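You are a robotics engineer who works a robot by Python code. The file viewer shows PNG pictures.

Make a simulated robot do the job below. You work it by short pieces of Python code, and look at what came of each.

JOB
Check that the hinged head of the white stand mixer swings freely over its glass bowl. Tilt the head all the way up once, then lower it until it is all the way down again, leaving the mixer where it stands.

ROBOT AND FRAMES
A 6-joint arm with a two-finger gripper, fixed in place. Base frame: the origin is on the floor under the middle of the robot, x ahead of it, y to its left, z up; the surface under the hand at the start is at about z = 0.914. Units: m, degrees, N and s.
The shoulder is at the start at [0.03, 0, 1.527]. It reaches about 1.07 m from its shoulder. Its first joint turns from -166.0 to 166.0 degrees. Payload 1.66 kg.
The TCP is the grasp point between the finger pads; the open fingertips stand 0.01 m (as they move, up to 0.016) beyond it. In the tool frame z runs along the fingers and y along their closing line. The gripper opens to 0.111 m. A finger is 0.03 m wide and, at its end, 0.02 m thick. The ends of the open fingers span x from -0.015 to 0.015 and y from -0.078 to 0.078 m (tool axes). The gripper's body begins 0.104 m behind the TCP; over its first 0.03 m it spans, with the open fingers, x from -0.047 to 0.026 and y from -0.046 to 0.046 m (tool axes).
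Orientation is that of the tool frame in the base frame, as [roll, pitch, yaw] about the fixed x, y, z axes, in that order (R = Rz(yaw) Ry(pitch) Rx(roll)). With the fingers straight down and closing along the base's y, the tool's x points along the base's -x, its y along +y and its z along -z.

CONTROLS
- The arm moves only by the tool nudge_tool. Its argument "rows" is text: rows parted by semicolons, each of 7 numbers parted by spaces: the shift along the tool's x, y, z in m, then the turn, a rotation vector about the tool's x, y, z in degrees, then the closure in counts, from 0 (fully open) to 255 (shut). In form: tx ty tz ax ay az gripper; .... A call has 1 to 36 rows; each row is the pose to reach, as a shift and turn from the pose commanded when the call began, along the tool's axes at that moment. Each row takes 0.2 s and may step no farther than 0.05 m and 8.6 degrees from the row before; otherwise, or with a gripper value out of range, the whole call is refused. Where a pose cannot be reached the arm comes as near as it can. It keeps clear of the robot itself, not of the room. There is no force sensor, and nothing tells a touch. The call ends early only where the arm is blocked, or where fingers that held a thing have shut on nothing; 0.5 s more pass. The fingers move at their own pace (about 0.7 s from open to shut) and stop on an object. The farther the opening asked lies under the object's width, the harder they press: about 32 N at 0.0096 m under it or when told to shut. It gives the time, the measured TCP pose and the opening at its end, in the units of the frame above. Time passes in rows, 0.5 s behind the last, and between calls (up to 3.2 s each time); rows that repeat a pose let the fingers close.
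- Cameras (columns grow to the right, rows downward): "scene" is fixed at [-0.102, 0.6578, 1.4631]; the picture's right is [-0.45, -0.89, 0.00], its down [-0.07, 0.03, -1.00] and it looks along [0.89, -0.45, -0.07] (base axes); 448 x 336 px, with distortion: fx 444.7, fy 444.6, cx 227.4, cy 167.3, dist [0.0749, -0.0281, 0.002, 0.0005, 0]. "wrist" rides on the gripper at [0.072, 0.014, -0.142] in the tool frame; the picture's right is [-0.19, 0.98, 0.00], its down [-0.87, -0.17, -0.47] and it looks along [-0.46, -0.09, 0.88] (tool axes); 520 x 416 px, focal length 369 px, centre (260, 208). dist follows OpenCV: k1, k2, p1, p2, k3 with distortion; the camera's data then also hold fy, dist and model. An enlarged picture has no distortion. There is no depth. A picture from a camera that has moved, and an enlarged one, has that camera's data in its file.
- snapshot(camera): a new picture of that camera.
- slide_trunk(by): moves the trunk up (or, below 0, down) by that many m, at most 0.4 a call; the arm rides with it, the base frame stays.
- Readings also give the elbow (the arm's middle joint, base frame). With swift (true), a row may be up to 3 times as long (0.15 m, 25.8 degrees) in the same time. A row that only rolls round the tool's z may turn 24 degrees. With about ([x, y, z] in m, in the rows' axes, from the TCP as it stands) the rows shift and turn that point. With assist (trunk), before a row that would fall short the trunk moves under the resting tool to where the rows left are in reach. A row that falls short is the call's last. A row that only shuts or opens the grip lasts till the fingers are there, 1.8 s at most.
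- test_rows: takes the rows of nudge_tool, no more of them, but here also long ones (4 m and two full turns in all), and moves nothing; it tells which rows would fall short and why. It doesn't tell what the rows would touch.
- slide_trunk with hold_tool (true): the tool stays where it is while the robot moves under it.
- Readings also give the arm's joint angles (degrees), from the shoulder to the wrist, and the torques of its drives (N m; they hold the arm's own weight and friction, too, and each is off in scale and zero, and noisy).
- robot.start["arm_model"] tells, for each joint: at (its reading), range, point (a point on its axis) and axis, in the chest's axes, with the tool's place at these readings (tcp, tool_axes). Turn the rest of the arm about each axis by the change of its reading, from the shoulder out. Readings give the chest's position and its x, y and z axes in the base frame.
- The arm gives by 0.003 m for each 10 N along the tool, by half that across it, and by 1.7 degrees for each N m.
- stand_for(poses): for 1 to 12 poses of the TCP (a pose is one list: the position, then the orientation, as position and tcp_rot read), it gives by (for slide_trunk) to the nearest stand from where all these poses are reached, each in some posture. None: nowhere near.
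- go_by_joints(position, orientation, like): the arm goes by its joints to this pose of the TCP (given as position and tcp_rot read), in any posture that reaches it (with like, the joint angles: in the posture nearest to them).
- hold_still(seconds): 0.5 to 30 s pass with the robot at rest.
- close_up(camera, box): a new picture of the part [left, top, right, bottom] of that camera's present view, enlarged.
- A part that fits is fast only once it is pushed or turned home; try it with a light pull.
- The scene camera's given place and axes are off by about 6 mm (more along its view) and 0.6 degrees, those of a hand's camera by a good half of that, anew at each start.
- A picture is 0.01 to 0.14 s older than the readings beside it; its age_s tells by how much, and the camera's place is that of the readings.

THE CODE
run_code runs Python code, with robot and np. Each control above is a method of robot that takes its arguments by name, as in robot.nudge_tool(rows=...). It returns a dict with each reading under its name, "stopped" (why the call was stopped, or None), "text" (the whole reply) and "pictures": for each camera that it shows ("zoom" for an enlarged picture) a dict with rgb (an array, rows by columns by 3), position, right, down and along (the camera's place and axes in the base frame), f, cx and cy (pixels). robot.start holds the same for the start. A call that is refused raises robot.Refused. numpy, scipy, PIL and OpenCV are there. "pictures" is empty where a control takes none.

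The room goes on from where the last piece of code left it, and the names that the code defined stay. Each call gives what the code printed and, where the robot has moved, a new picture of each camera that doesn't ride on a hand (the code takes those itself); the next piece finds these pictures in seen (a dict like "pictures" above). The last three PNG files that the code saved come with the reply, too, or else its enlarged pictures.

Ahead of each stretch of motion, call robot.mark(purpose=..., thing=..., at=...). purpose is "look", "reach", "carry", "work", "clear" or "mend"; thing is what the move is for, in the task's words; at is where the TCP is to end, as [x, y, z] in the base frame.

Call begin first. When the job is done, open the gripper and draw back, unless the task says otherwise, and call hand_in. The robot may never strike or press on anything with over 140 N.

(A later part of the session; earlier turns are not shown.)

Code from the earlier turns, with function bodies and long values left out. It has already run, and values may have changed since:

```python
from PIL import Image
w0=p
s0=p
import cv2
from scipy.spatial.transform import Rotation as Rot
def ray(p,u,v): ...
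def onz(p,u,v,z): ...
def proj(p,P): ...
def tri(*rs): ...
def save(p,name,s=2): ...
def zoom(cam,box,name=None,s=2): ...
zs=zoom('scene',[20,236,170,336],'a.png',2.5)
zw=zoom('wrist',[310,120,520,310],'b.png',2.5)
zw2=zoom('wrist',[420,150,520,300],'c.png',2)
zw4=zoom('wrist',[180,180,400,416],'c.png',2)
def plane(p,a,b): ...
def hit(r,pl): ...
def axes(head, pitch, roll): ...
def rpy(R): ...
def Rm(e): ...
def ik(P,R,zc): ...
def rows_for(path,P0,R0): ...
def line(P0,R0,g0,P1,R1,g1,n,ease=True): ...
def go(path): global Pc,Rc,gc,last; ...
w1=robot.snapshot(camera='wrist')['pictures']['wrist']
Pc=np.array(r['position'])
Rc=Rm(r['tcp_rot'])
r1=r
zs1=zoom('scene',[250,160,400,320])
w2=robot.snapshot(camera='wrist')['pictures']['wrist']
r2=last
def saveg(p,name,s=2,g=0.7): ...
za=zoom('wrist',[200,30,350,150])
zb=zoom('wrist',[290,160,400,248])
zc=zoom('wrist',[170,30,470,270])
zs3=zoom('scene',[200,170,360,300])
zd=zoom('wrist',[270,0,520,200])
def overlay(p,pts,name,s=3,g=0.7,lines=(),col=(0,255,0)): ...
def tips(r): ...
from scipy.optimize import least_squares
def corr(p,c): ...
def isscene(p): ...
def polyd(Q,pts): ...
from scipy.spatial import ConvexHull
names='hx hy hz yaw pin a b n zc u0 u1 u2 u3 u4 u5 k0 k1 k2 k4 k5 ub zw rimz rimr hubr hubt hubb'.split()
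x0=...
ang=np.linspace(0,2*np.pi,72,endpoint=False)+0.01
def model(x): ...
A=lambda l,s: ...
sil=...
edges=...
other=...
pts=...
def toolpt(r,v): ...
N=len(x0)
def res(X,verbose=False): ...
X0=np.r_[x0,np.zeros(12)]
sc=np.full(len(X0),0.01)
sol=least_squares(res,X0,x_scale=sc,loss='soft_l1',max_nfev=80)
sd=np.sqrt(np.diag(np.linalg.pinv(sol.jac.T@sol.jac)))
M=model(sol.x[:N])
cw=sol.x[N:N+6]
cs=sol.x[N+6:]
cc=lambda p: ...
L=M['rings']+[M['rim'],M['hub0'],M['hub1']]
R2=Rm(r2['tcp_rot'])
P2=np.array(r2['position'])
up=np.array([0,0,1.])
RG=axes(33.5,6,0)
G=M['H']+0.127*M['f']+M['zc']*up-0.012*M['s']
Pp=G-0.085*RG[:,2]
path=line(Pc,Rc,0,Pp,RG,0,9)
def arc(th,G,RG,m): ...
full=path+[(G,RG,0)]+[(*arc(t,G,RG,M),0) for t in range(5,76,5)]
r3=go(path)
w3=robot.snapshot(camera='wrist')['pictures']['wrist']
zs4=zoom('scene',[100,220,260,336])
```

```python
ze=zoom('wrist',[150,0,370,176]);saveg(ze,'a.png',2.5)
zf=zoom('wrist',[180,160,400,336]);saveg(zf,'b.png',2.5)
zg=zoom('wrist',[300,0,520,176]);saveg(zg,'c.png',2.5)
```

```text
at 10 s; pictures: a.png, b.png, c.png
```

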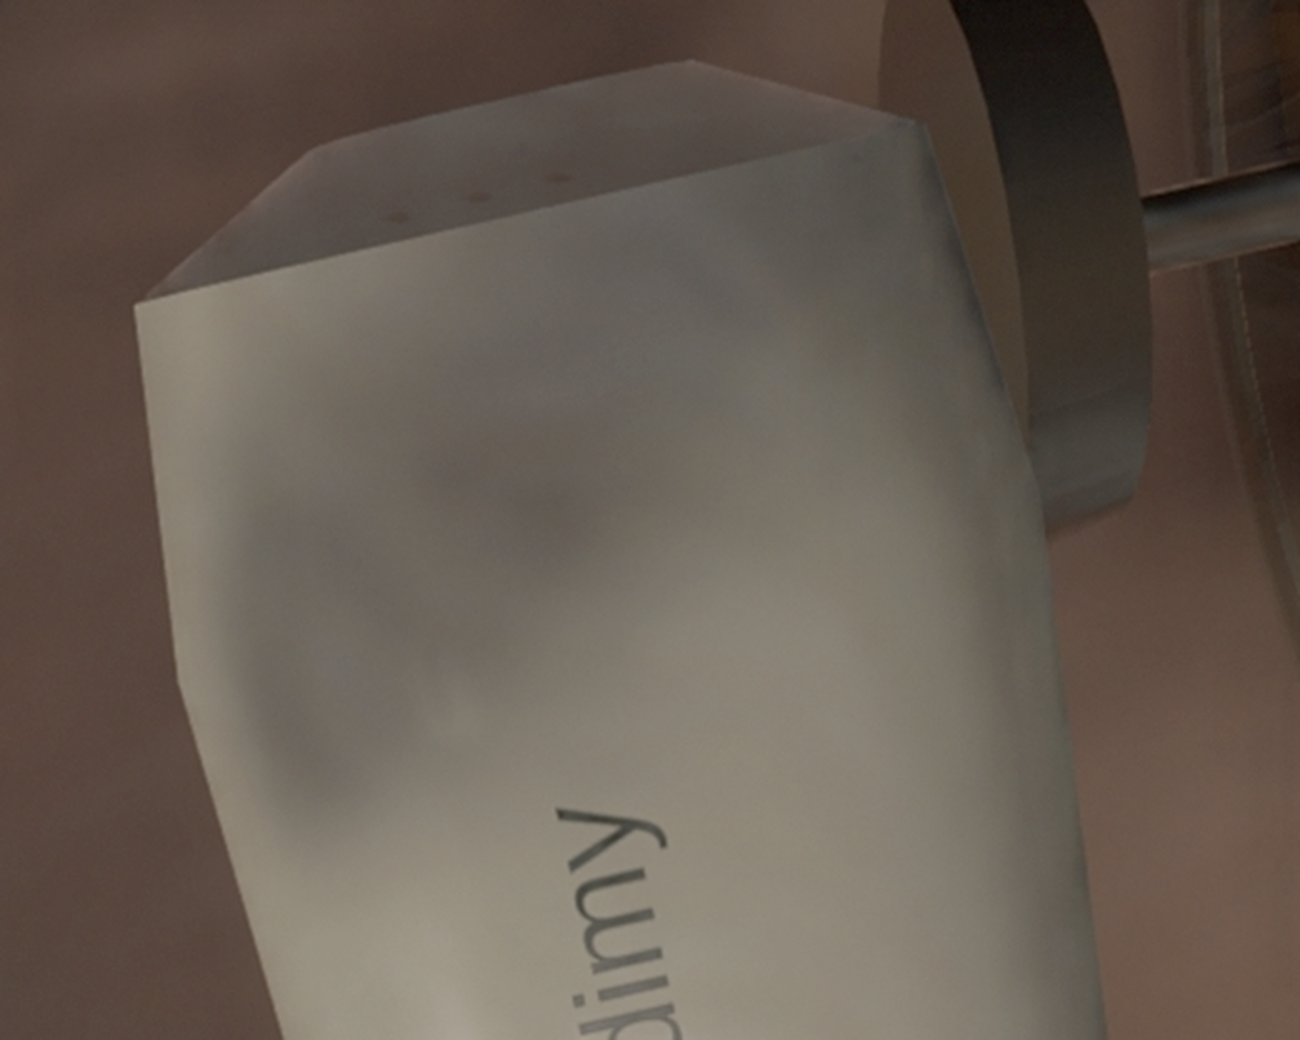

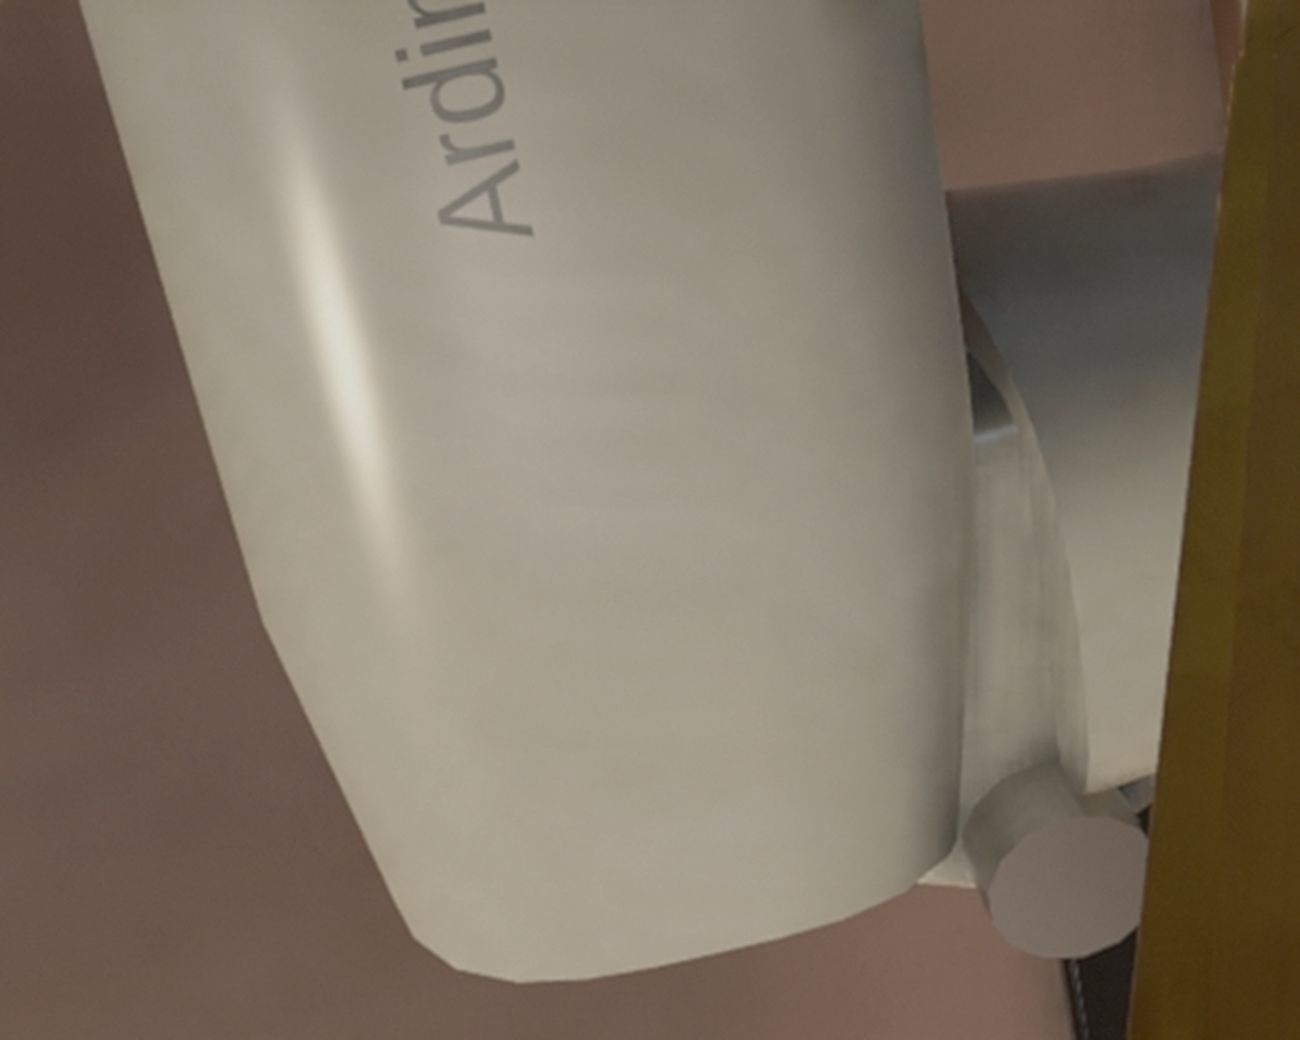

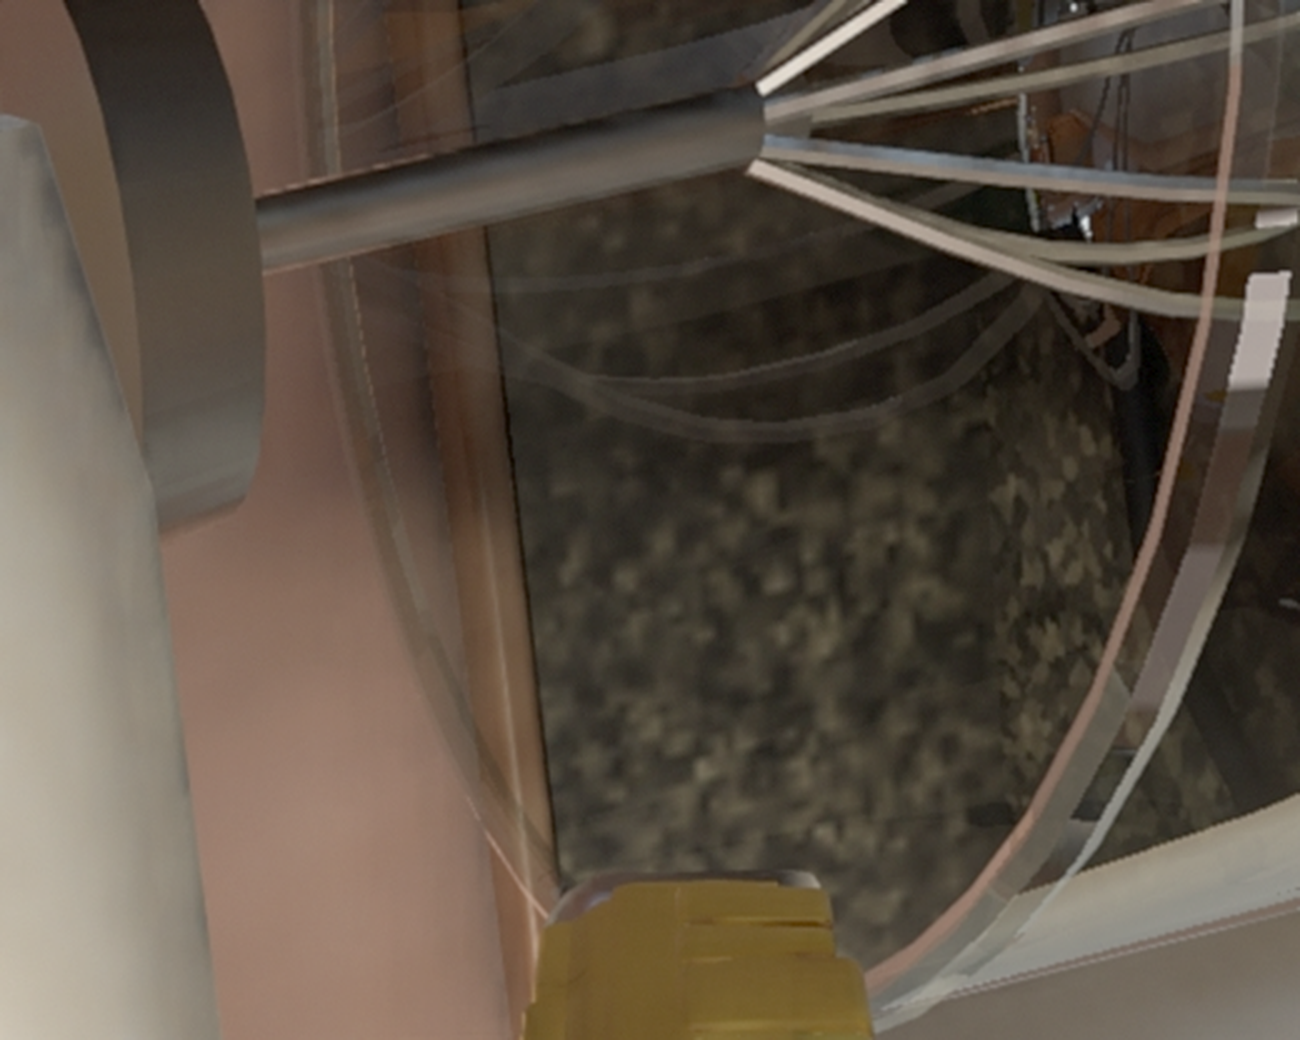

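```python
sil+=[(ze,A([(134,304),(315,147),(500,100),(692,59),(925,124),(980,300),(1038,485),(1075,780),(1107,1030),(156,490),(178,682),(230,860),(280,1030)],2.5)),
 (zf,A([(82,10),(170,310),(262,622),(340,785),(413,936),(457,969),(520,983),(660,966),(840,921),(907,892),(921,10),(945,190),(965,350)],2.5))]
edges+=[(ze,3,A([(178,682),(1038,485)],2.5)),(zf,2,A([(262,622)],2.5)),(ze,5,A([(315,147),(692,59)],2.5))]
other+=[(zg,'rim',A([(1238,20),(1215,250),(1165,510),(1100,690),(1020,835),(900,965),(303,20),(320,280),(380,560),(470,795),(540,905)],2.5)),
 (ze,'hub1',A([(950,5),(990,120),(1018,270),(1028,420),(880,60)],2.5)),(ze,'hub0',A([(1090,5),(1135,170),(1153,340),(1140,475)],2.5))]
pts[0].append((zf,533/2.5,236/2.5));pts[1].append((ze,556/2.5,809/2.5))
pts.append([(zg,765/2.5,125/2.5),(zc,765/2.5,146/2.5)])
# small per-pose errors of the readings
views=[np.array(w['position']) for w in (w0,w1,w2,w3)]
def mkcc(X):
    cw=X[N:N+6];cs=X[N+6:N+12]
    def cc(p):
        if isscene(p): return corr(p,cs)
        for i,v in enumerate(views):
            if np.linalg.norm(v-p['position'])<1e-3: return corr(p,cw+X[N+12+6*i:N+18+6*i])
        return corr(p,cw)
    return cc
def res(X,verbose=False):
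    m=model(X[:N]);cw=X[N:N+6];cs=X[N+6:N+12];cc=mkcc(X)
    out=[];allp=np.vstack(m['rings']);sg=0.0007
    for p,q in sil:
        Q=proj(cc(p),allp);Q=Q[ConvexHull(Q).vertices];out.append(polyd(Q,q)/p['f']/sg)
    for p,i,q in edges: out.append(polyd(proj(cc(p),m['rings'][i]),q)/p['f']/sg)
    for p,k,q in other: out.append(polyd(proj(cc(p),m[k]),q)/p['f']/sg/(5 if k=='rim' else 2))
    pin=m['H']-m['pin']*m['s'];wt=np.r_[m['C'][:2],m['zw']]
    for p,P,uv in [(zw2,pin,(400,97.5)),(zb,pin,(218,333.5)),(zf,pin,(1073/2.5,887/2.5)),(zw,wt,(482/2.5,548/2.5)),(zc,wt,(1052/2.5,56/2.5))]:
        out.append((proj(cc(p),P)[0]-uv)/p['f']/sg)
    for j,ob in enumerate(pts):
        if j==7: continue
        P,_=tri(*[ray(cc(p),u,v) for p,u,v in ob])
        if verbose: print('pt',P)
        out.append(np.concatenate([(proj(cc(p),P)[0]-(u,v))/p['f']/(sg if j<2 else 0.0025) for p,u,v in ob]))
        if j==6: out.append([(P[2]-0.914)/0.005])
    for p,r,v,uv in [(s0,robot.start,(0,0.069,0.005),(850/3,324/3)),(zs3,r2,(0,-0.069,0.005),(208/3,212/3)),(zs3,r2,(0,0.069,0.005),(462/3,872/3)),(zs4,r3,(0,-0.078,0.002),(428/3,218/3))]:
        out.append((proj(cc(p),toolpt(r,v))[0]-uv)/p['f']/0.003)
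    out+= [cw[:3]/0.0025,cw[3:]/np.radians(0.3),cs[:3]/np.array([0.005,0.005,0.01]),cs[3:]/np.radians(0.5)]
    out.append(X[N+12:]/np.tile([0.0007]*3+[0.002]*3,4))
    if verbose:
        for o in out[-12:]: print(np.round(o,1))
    return np.concatenate(out)
X0=np.r_[sol.x,np.zeros(24)];sc2=np.r_[sc,np.full(24,0.003)]
sol2=least_squares(res,X0,x_scale=sc2,loss='soft_l1',max_nfev=50)
print('rms',np.sqrt(np.mean(res(sol2.x,True)**2)))
sd=np.sqrt(np.diag(np.linalg.pinv(sol2.jac.T@sol2.jac)))
print([(n_,round(float(v),4),round(float(e),4)) for n_,v,e in zip(names,sol2.x,sd)])
M=model(sol2.x[:N]);cc=mkcc(sol2.x);print(sol2.x[N:N+12])
L=M['rings']+[M['rim'],M['hub0'],M['hub1']]
C0=M['H']+0.126*M['f']+M['zc']*up
for dep in (0.005,0.01,0.015):
    G=C0-dep*RG[:,2]
    sec=np.vstack([M['rings'][3]+(u-M['u3'])*M['f'] for u in (0.114,0.138)])
    T=(sec-G)@RG
    o=[]
    for sg in (1,-1):
        y=sg*T[:,1];sl=(y-0.013)/(T[:,2]+0.115);i=sl.argmax();o.append((round(0.013+sl[i]*0.115,4),round(T[i,2],4)))
    print(dep,G,'half opening, contact z (lower, upper)',o)
```

```text
pt [0.6268 0.4746 1.1936]
pt [0.6508 0.4422 1.2004]
pt [0.7893 0.2439 1.145 ]
pt [0.6719 0.1008 1.094 ]
pt [0.8356 0.3526 1.1496]
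pt [0.4982 0.5854 0.9156]
pt [0.4913 0.1056 0.918 ]
pt [0.7062 0.4413 1.0721]
[ 0.4  0.2 -0.5 -0.2]
[0.8]
[-0.1  0.5  0.  -0.3]
[-1.4 -0.4]
[3.1 0. ]
[ 2.4 -2.2]
[-0.9  0.8]
[ 0.2 -1.4 -2.1]
[0.1 0.4 0.8]
[0.3 0.1 0.3]
[-0.3  1.3  0.2]
[ 0.1 -0.1 -0.5  0.3  0.  -0.5 -0.1  0.1 -0.  -0.2 -0.4  0.4  0.5 -0.
  0.7  0.3  0.6  0.1 -0.4 -0.3 -0.3 -0.3 -0.   0.3]
rms 0.8022143347281276
[('hx', 0.6013, 0.0012), ('hy', 0.5851, 0.0017), ('hz', 1.1451, 0.0017), ('yaw', -53.1211, 0.2358), ('pin', 0.0403, 0.0006), ('a', 0.0458, 0.0004), ('b', 0.0457, 0.0003), ('n', 3.1938, 0.0617), ('zc', 0.0448, 0.0004), ('u0', -0.0101, 0.0005), ('u1', 0.0017, 0.0005), ('u2', 0.0484, 0.0018), ('u3', 0.159, 0.001), ('u4', 0.1937, 0.0011), ('u5', 0.2036, 0.0011), ('k0', 0.4237, 0.0239), ('k1', 0.8656, 0.0051), ('k2', 1.0007, 0.003), ('k4', 0.8679, 0.0028), ('k5', 0.4416, 0.0198), ('ub', 0.1792, 0.001), ('zw', 0.97, 0.0024), ('rimz', 1.089, 0.0019), ('rimr', 0.0948, 0.0006), ('hubr', 0.0291, 0.0004), ('hubt', 1.1469, 0.0017), ('hubb', 1.1348, 0.0017)]
[ 0.0004 -0.0034 -0.0052  0.0005  0.0023  0.0041  0.0016  0.0004  0.0032
 -0.0027  0.0112  0.0019]
0.005 [0.6728 0.4815 1.1904] half opening, contact z (lower, upper) [(np.float64(0.0517), np.float64(-0.02)), (np.float64(0.0485), np.float64(-0.0215))]
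0.01 [0.6686 0.4788 1.1909] half opening, contact z (lower, upper) [(np.float64(0.0497), np.float64(-0.015)), (np.float64(0.0467), np.float64(-0.0165))]
0.015 [0.6645 0.4761 1.1915] half opening, contact z (lower, upper) [(np.float64(0.048), np.float64(-0.01)), (np.float64(0.045), np.float64(-0.0115))]
at 10 s; pictures: none, as the robot has not moved
```

```python
G=C0-0.010*RG[:,2]+0.001*RG[:,1]
path=line(Pc,Rc,0,G,RG,0,6)+[(G,RG,39)]
r4=go(path)
w4=robot.snapshot(camera='wrist')['pictures']['wrist']
overlay(cc(w4),[M['H']-M['pin']*M['s']],'a.png',2.5,lines=L)
zs5=zoom('scene',[20,236,170,336]);overlay(cc(zs5),[M['H']],'b.png',2.5,lines=L)
```

```text
t: 12.8
position: [0.6681, 0.4785, 1.1881]
tcp_rot: [-96.0, -0.2, -56.3]
opening: 0.0941
joint angles: [-38.4, 50.0, 0.0, 151.5, -38.3, 7.5, -51.6]
joint torques: [-0.11, -25.22, 0.48, -9.22, -0.42, -1.35, 0.08]
elbow: [0.2536, 0.176, 1.5166]
joints allow a turn about the tool's z of: [230.0, -120.0]
trunk travel left (down, up): [-0.275, 0.315]
chest position: [0.0002, -0.0001, 1.2777]
chest axes: [[1.0, 0.0, 0.0], [0.0, 1.0, 0.0], [0.0, 0.0, 1.0]]
stopped None err mm [-0.4499 -0.2471 -1.8441]
at 13 s; pictures: scene, a.png, b.png
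```

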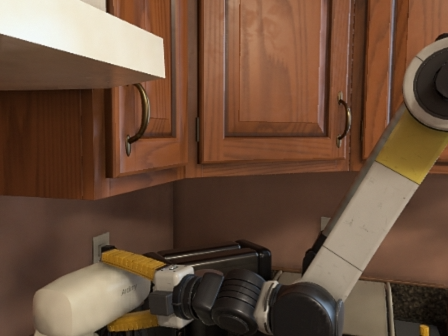

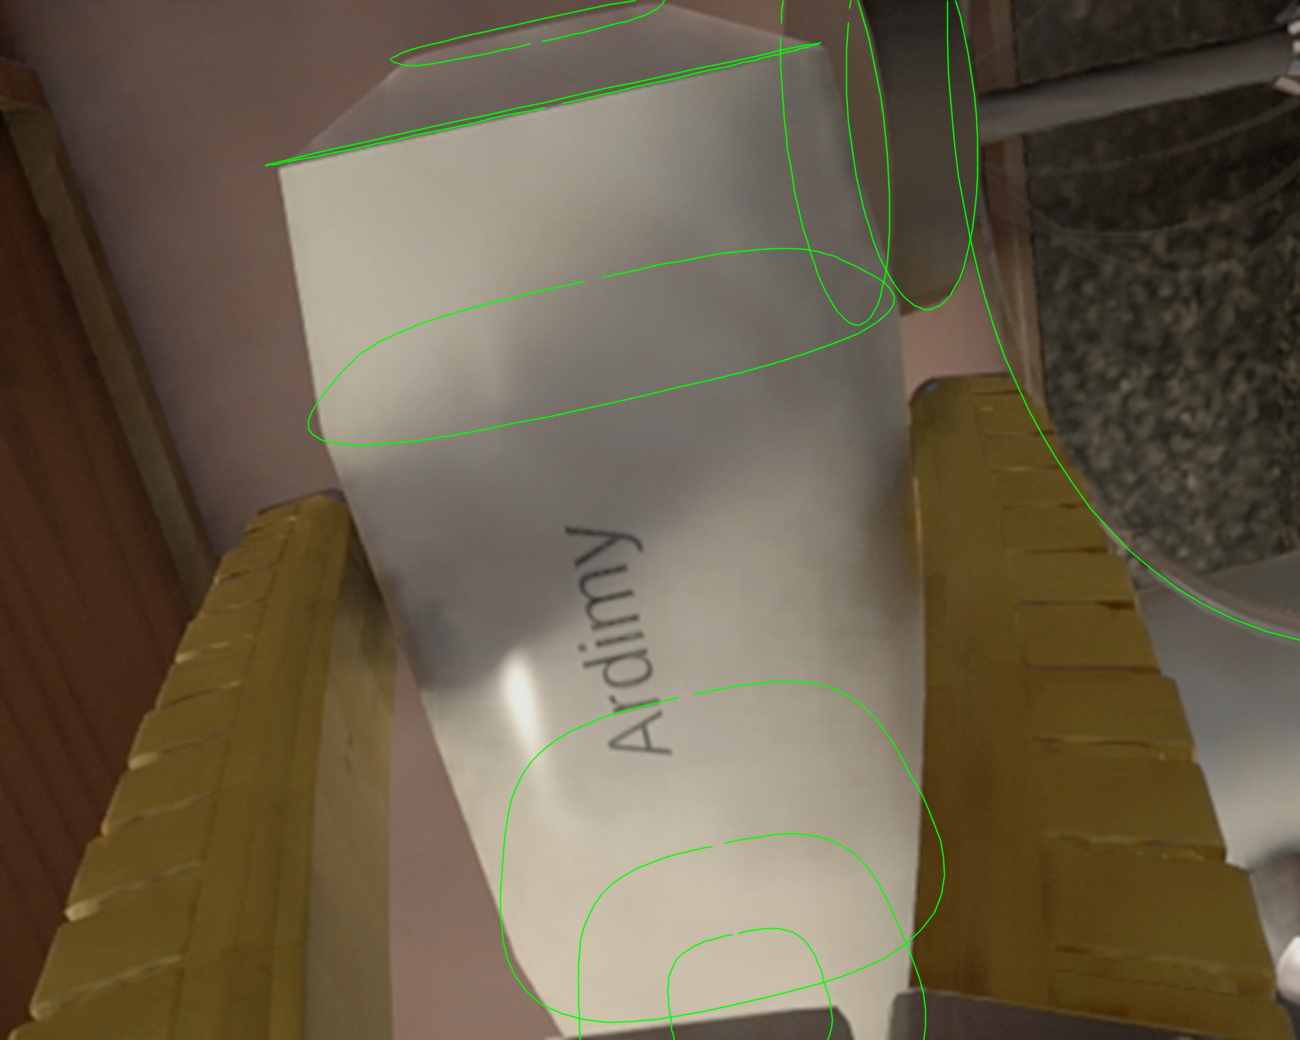

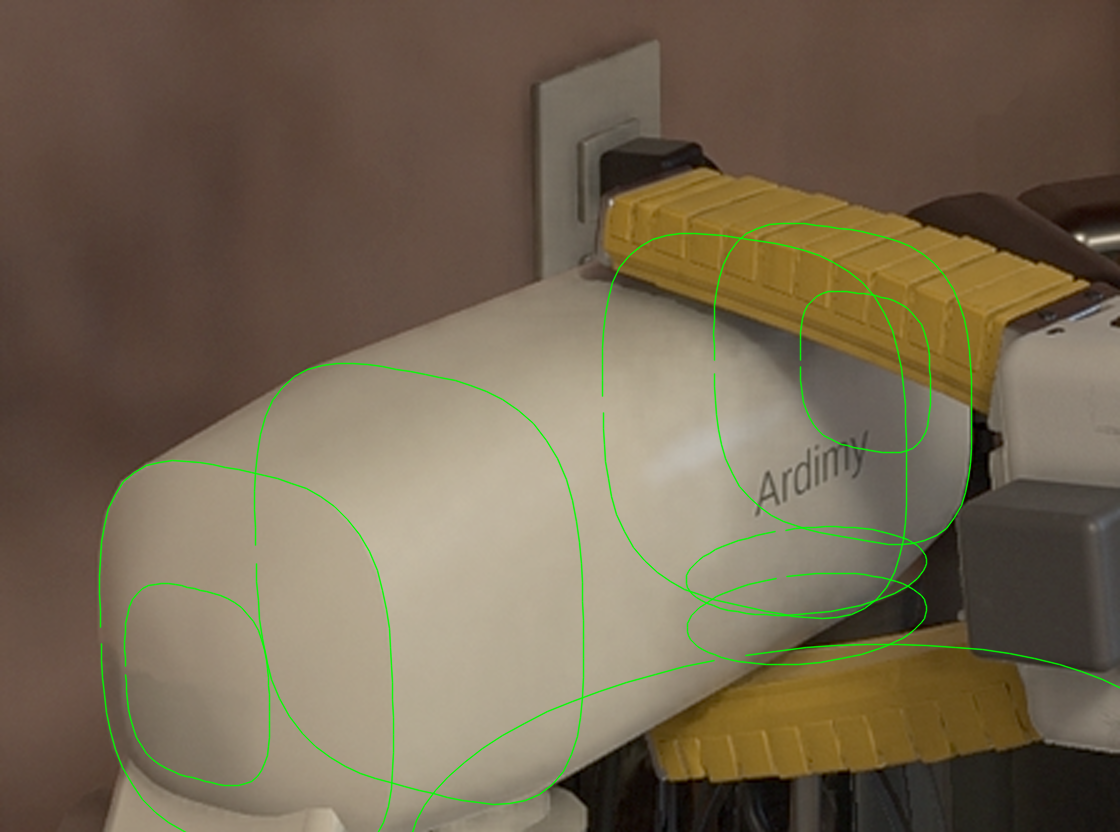

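```python
def headlines(th):
    Q=Rot.from_rotvec(-M['s']*np.radians(th)).as_matrix()
    return [(l-M['H'])@Q.T+M['H'] for l in M['rings']+[M['hub0'],M['hub1']]]+[M['rim']]
def sweep(t0,t1,n):
    ss=[0.5*s+0.5*(3*s*s-2*s**3) for s in np.arange(1,n+1)/n]
    return [(*arc(t0+(t1-t0)*s,G,RG,M),39) for s in ss]
shots={}
def look(th,key=None):
    w=robot.snapshot(camera='wrist')['pictures']['wrist']
    z=zoom('scene',[0,186,200,336]);z2=zoom('scene',[20,280,100,336]);z3=zoom('scene',[110,280,190,336])
    overlay(cc(w),[M['H']-M['pin']*M['s']],'a.png',2,lines=headlines(th)[4:])
    overlay(cc(z),[M['H']],'b.png',2.5,lines=headlines(th));saveg(z2,'c.png',2)
    shots[key or th]=(w,z,z2,z3,last)
look(0)
robot.mark(purpose='work',thing='head of the stand mixer',at=[float(v) for v in arc(45,G,RG,M)[0]])
go(sweep(0,7,4));look(7)
```

```text
t: 14.4
position: [0.6678, 0.4847, 1.1974]
tcp_rot: [-95.4, -6.4, -56.8]
opening: 0.0994
joint angles: [-39.4, 48.9, 0.0, 150.7, -52.6, 8.6, -43.6]
joint torques: [-0.44, -32.28, 0.45, -15.3, -1.62, -5.11, -0.46]
elbow: [0.2498, 0.18, 1.5216]
joints allow a turn about the tool's z of: [220.0, -130.0]
trunk travel left (down, up): [-0.275, 0.315]
chest position: [0.0027, 0.0018, 1.2767]
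chest axes: [[1.0, 0.0, -0.0017], [0.0, 1.0, -0.0012], [0.0017, 0.0012, 1.0]]
stopped None err mm [ 3.0912  0.8332 -7.4931]
at 14 s; pictures: scene, a.png, b.png, c.png
```

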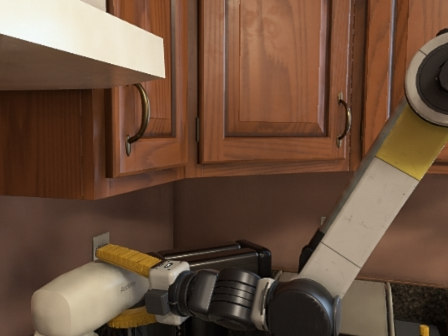

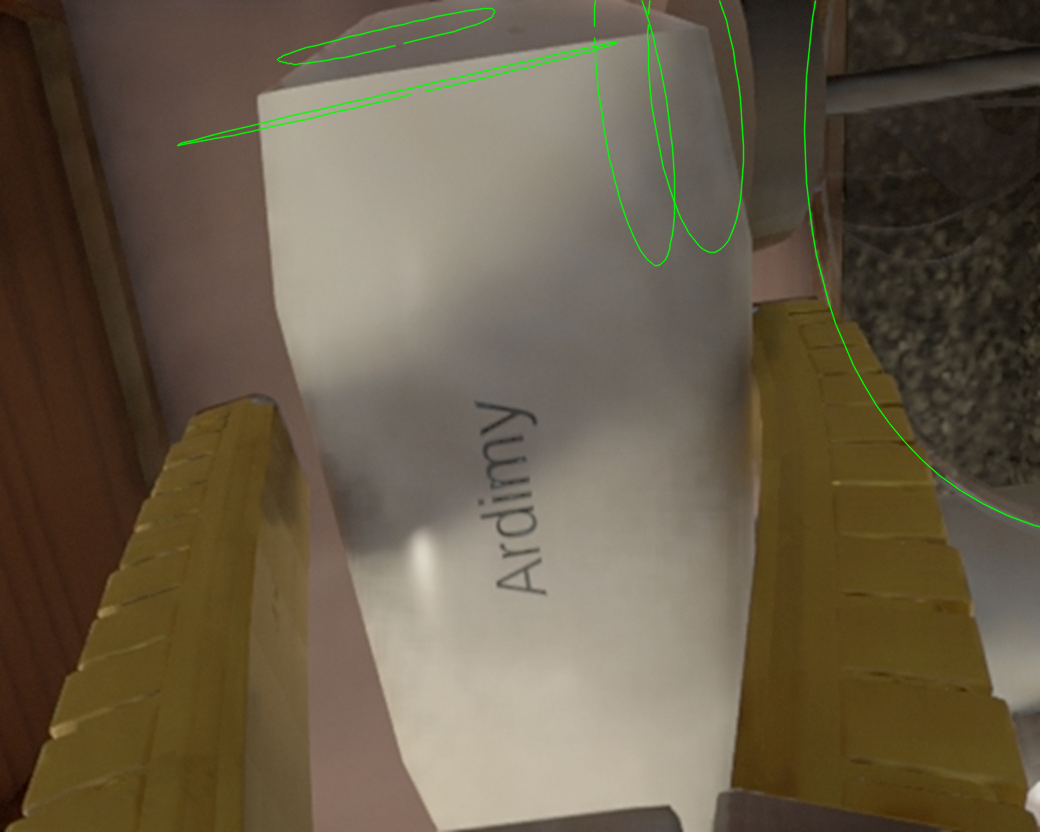

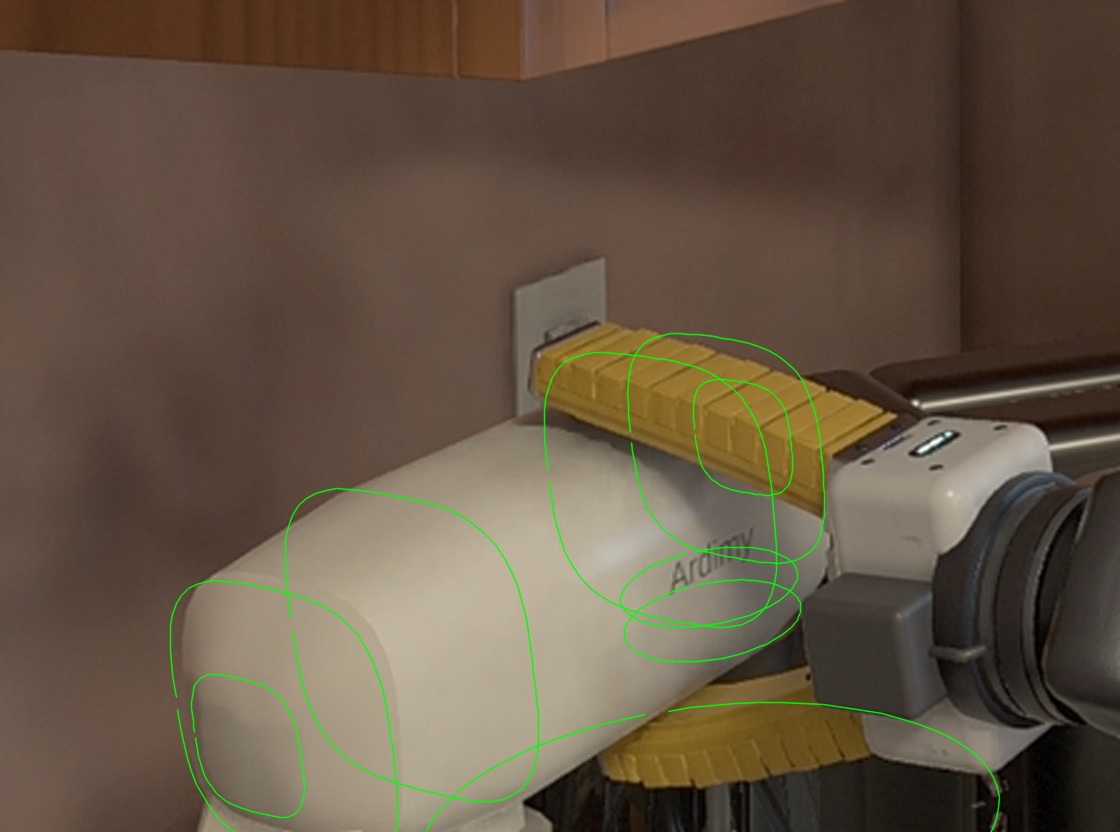

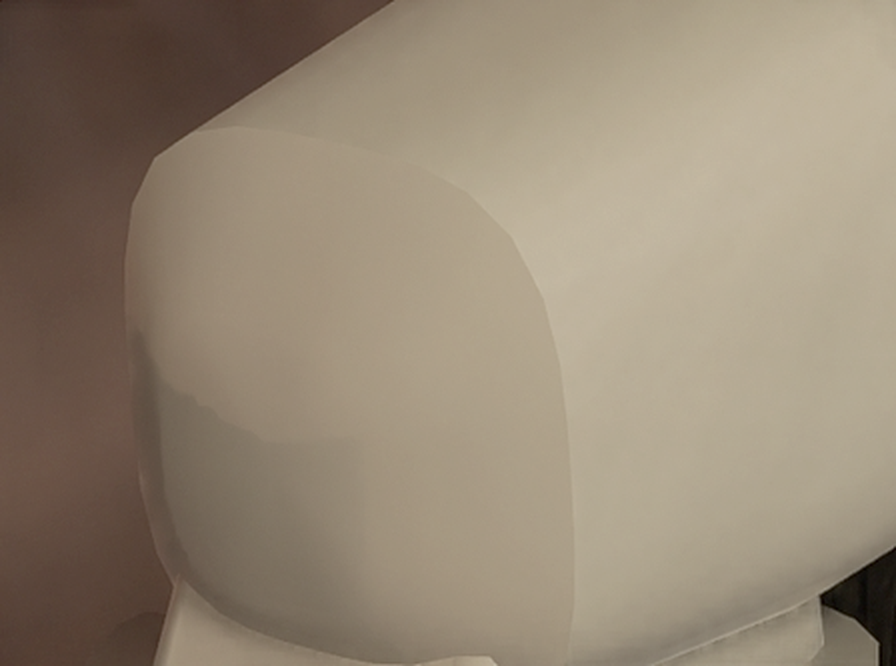

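```python
def pair(a,b,name,s=2,g=0.6,crop=None):
    ims=[(255*(p['rgb']/255.)**g).astype(np.uint8) for p in (a,b)]
    if crop: ims=[i[crop[1]:crop[3],crop[0]:crop[2]] for i in ims]
    gs=[cv2.cvtColor(i,cv2.COLOR_RGB2GRAY) for i in ims]
    mix=np.dstack([gs[0],gs[1],gs[1]])
    o=np.vstack(ims+[mix]);Image.fromarray(cv2.resize(o,None,fx=s,fy=s,interpolation=cv2.INTER_CUBIC)).save(name)
pair(shots[0][2],shots[7][2],'a.png',3,crop=(0,220,448,333))
pair(shots[0][3],shots[7][3],'b.png',2.5,0.45,crop=(0,170,448,333))
def fitth(p,uvA,uvy):
    PA,_=tri(*[ray(cc(q),u,v) for q,u,v in pts[0]]);Py,_=tri(*[ray(cc(q),u,v) for q,u,v in pts[1]])
    def f(t):
        Q=Rot.from_rotvec(-M['s']*np.radians(t[0])).as_matrix()
        return (proj(cc(p),(np.array([PA,Py])-M['H'])@Q.T+M['H'])-np.array([uvA,uvy])).ravel()
    s=least_squares(f,[20.]);return s.x,s.fun
print(fitth(shots[7][0],(546/2,594/2),(475/2,403/2)),fitth(shots[7][1],(670/2.5,595/2.5),(755/2.5,522/2.5)))
```

```text
(array([2.5629]), array([-2.1339, -3.1229, -2.2426, -4.4446])) (array([2.8821]), array([ 0.0671, -0.892 , -0.9612,  0.9447]))
at 14 s; pictures: a.png, b.png
```

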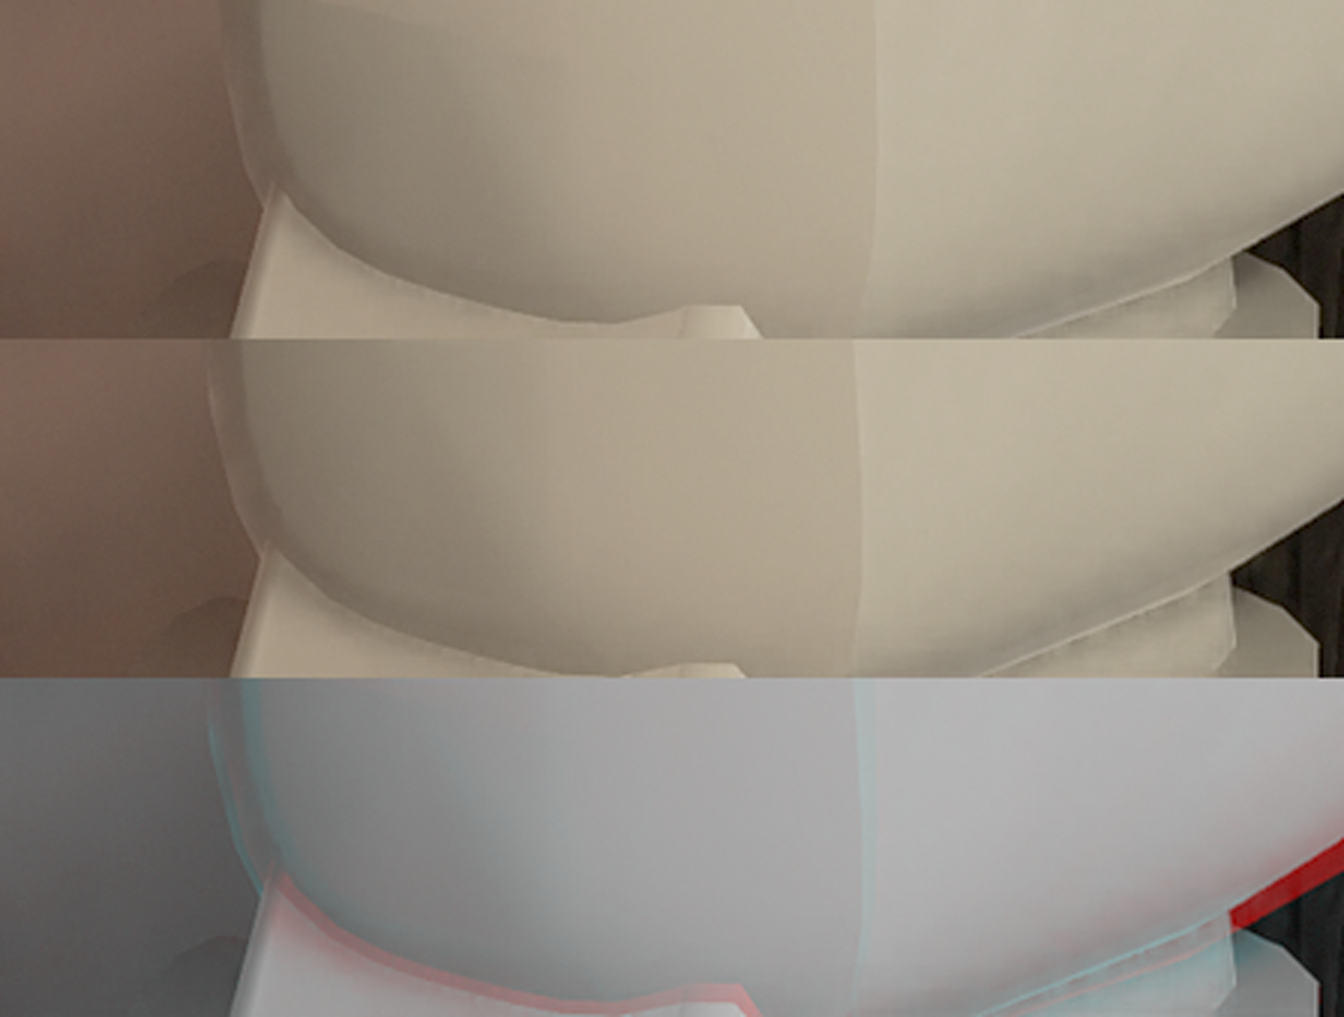

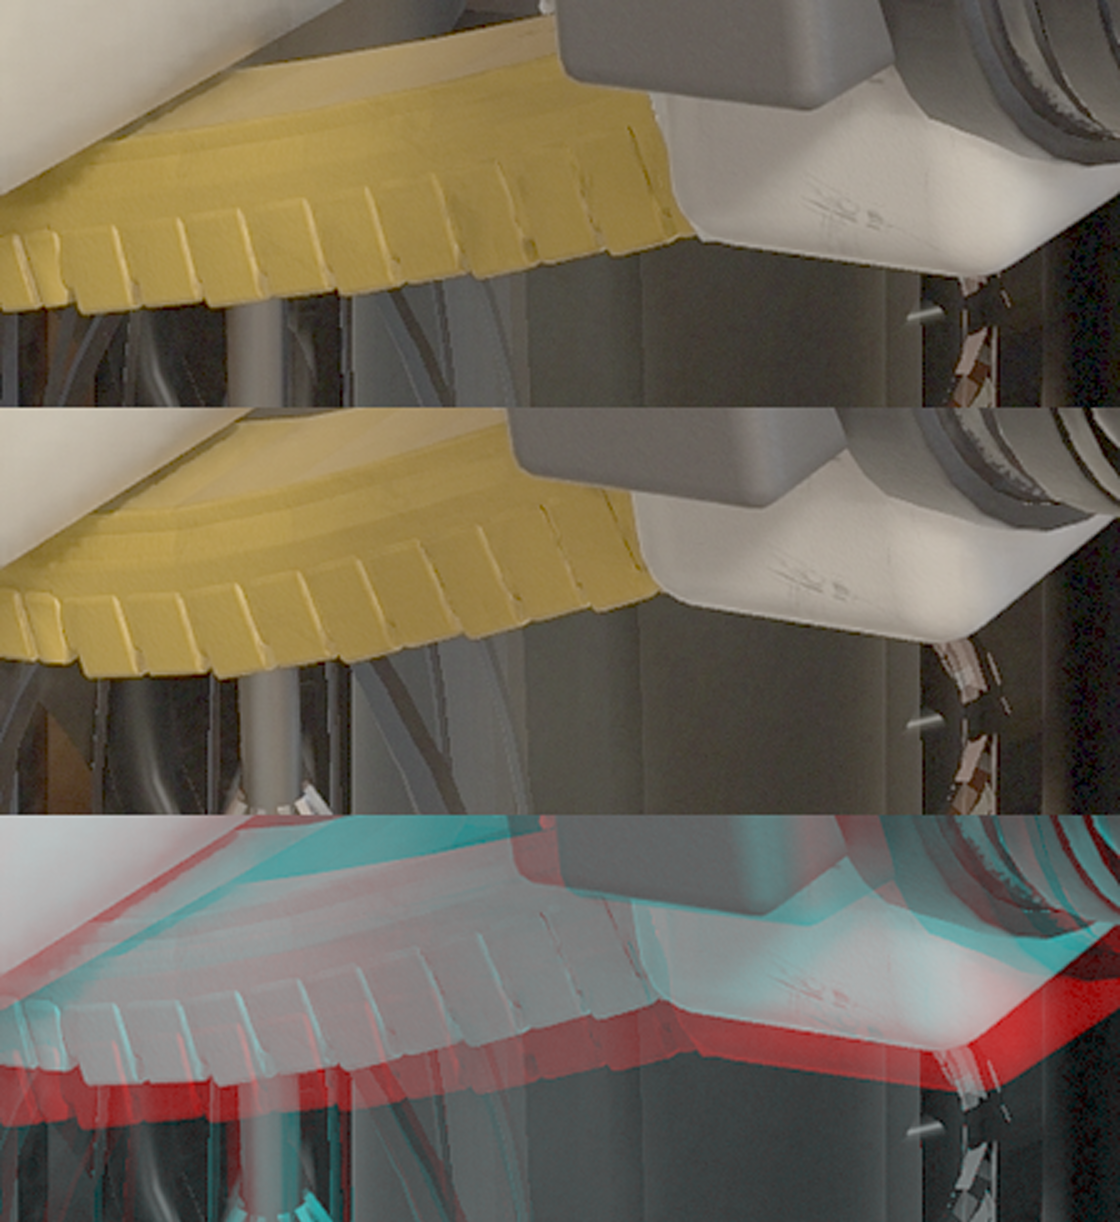

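```python
overlay(cc(shots[0][2]),[M['H']],'a.png',3,lines=headlines(0));overlay(cc(shots[7][2]),[M['H']],'b.png',3,lines=headlines(2.8));print(shots[0][2]['f'])
```

```text
2548.4
at 14 s; pictures: a.png, b.png
```

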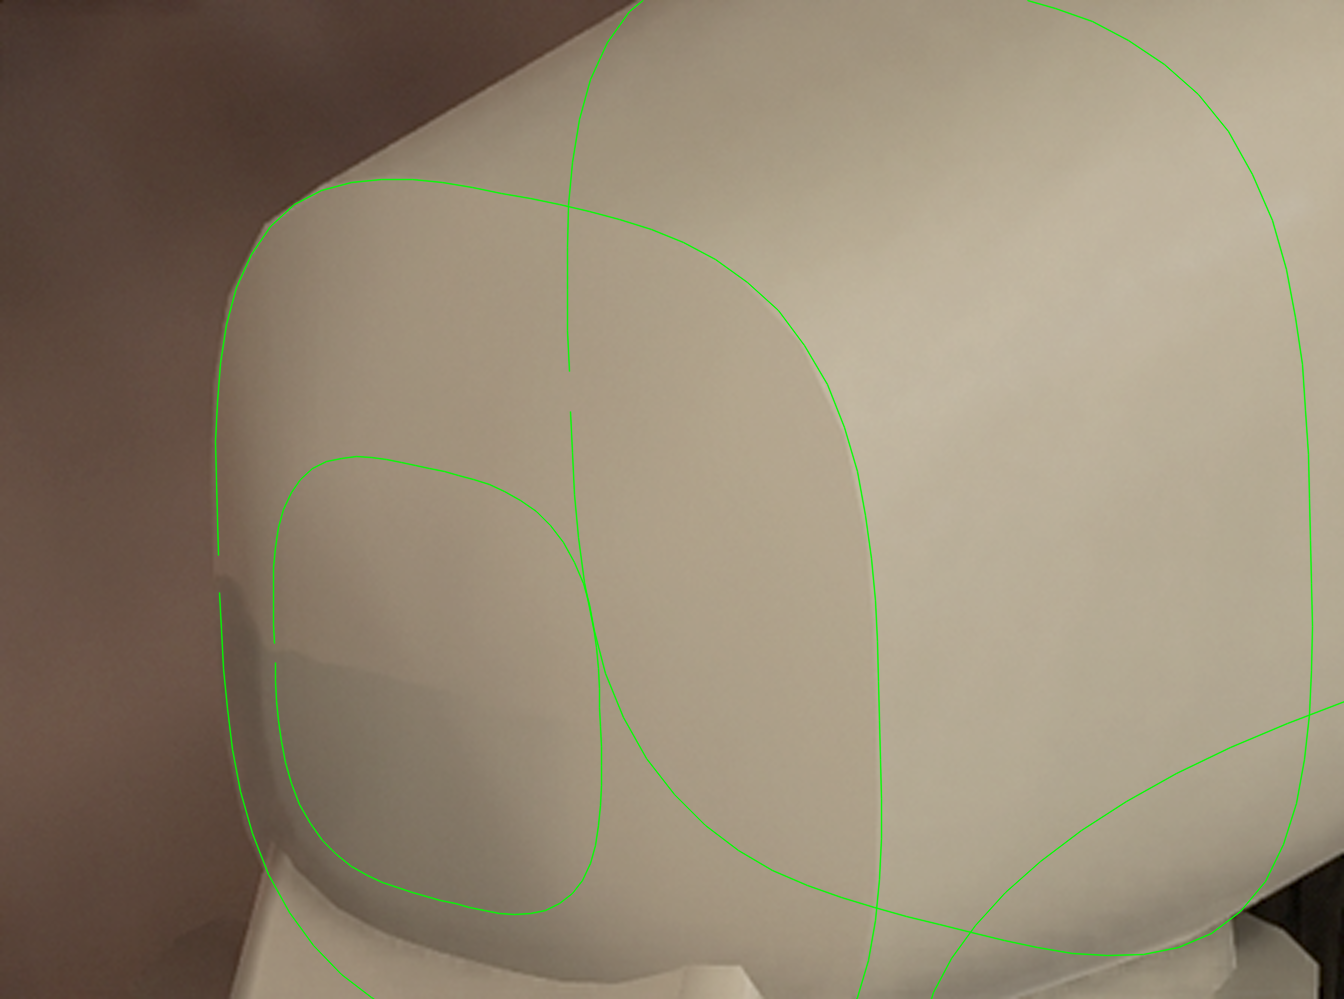

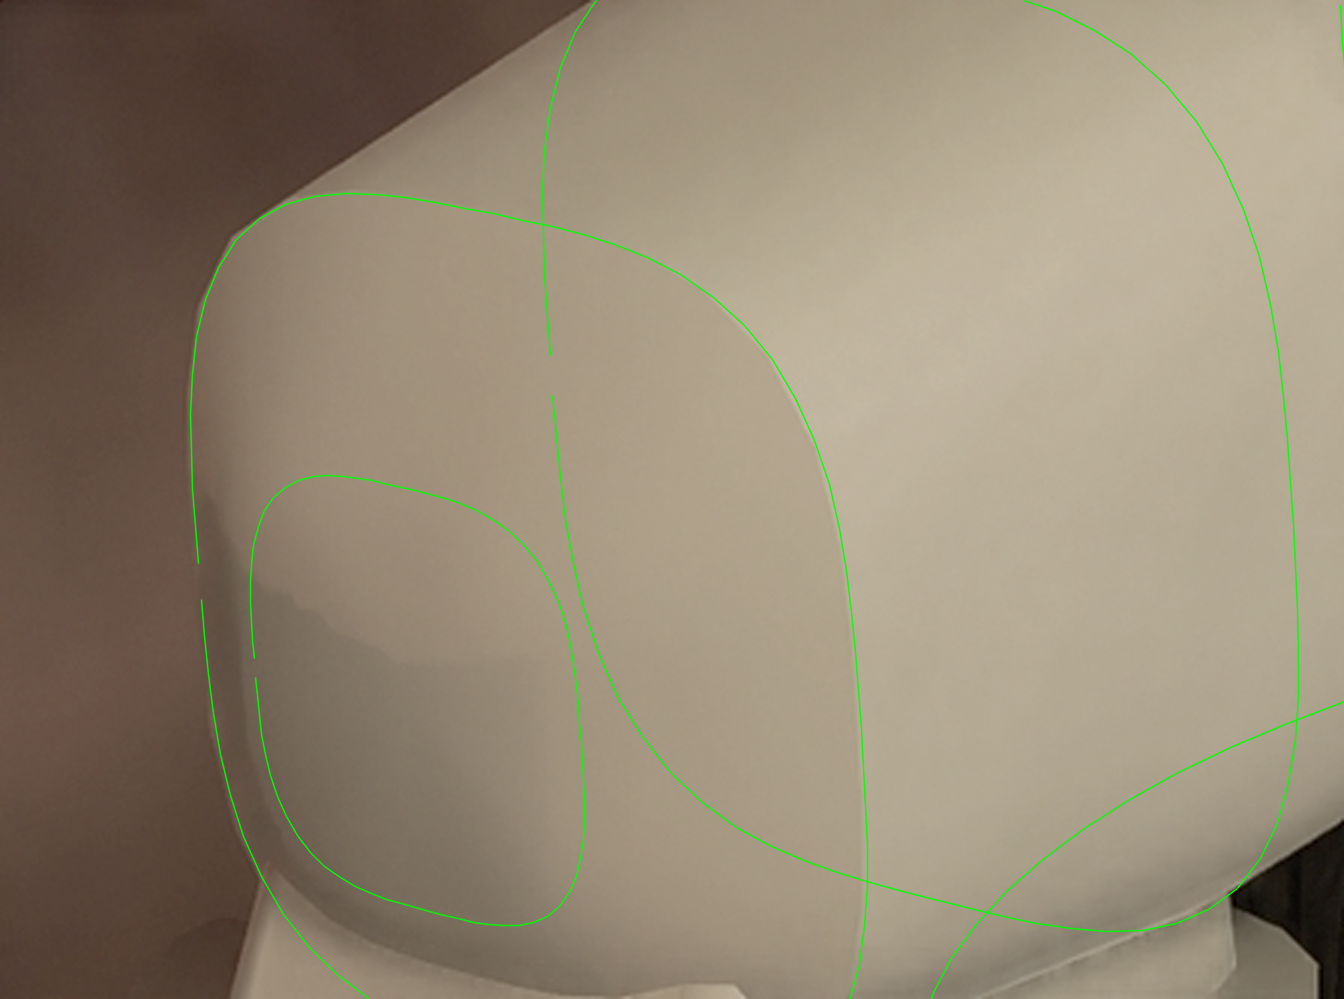

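```python
go(sweep(7,34,10));look(30.5,34)
```

```text
t: 16.7
position: [0.6456, 0.5138, 1.2468]
tcp_rot: [-93.5, -32.5, -57.6]
opening: 0.0982
joint angles: [-44.3, 44.1, 0.0, 145.7, -78.2, 14.0, -44.1]
joint torques: [-5.53, -30.3, 0.48, -15.26, -2.65, -3.4, -0.5]
elbow: [0.2149, 0.1839, 1.5456]
joints allow a turn about the tool's z of: [220.0, -120.0]
trunk travel left (down, up): [-0.275, 0.315]
chest position: [0.0024, 0.0014, 1.2769]
chest axes: [[1.0, 0.0, -0.0019], [0.0, 1.0, -0.0006], [0.0019, 0.0006, 1.0]]
stopped None err mm [ 4.9673 -2.1578 -5.6038]
at 17 s; pictures: scene, a.png, b.png, c.png
```

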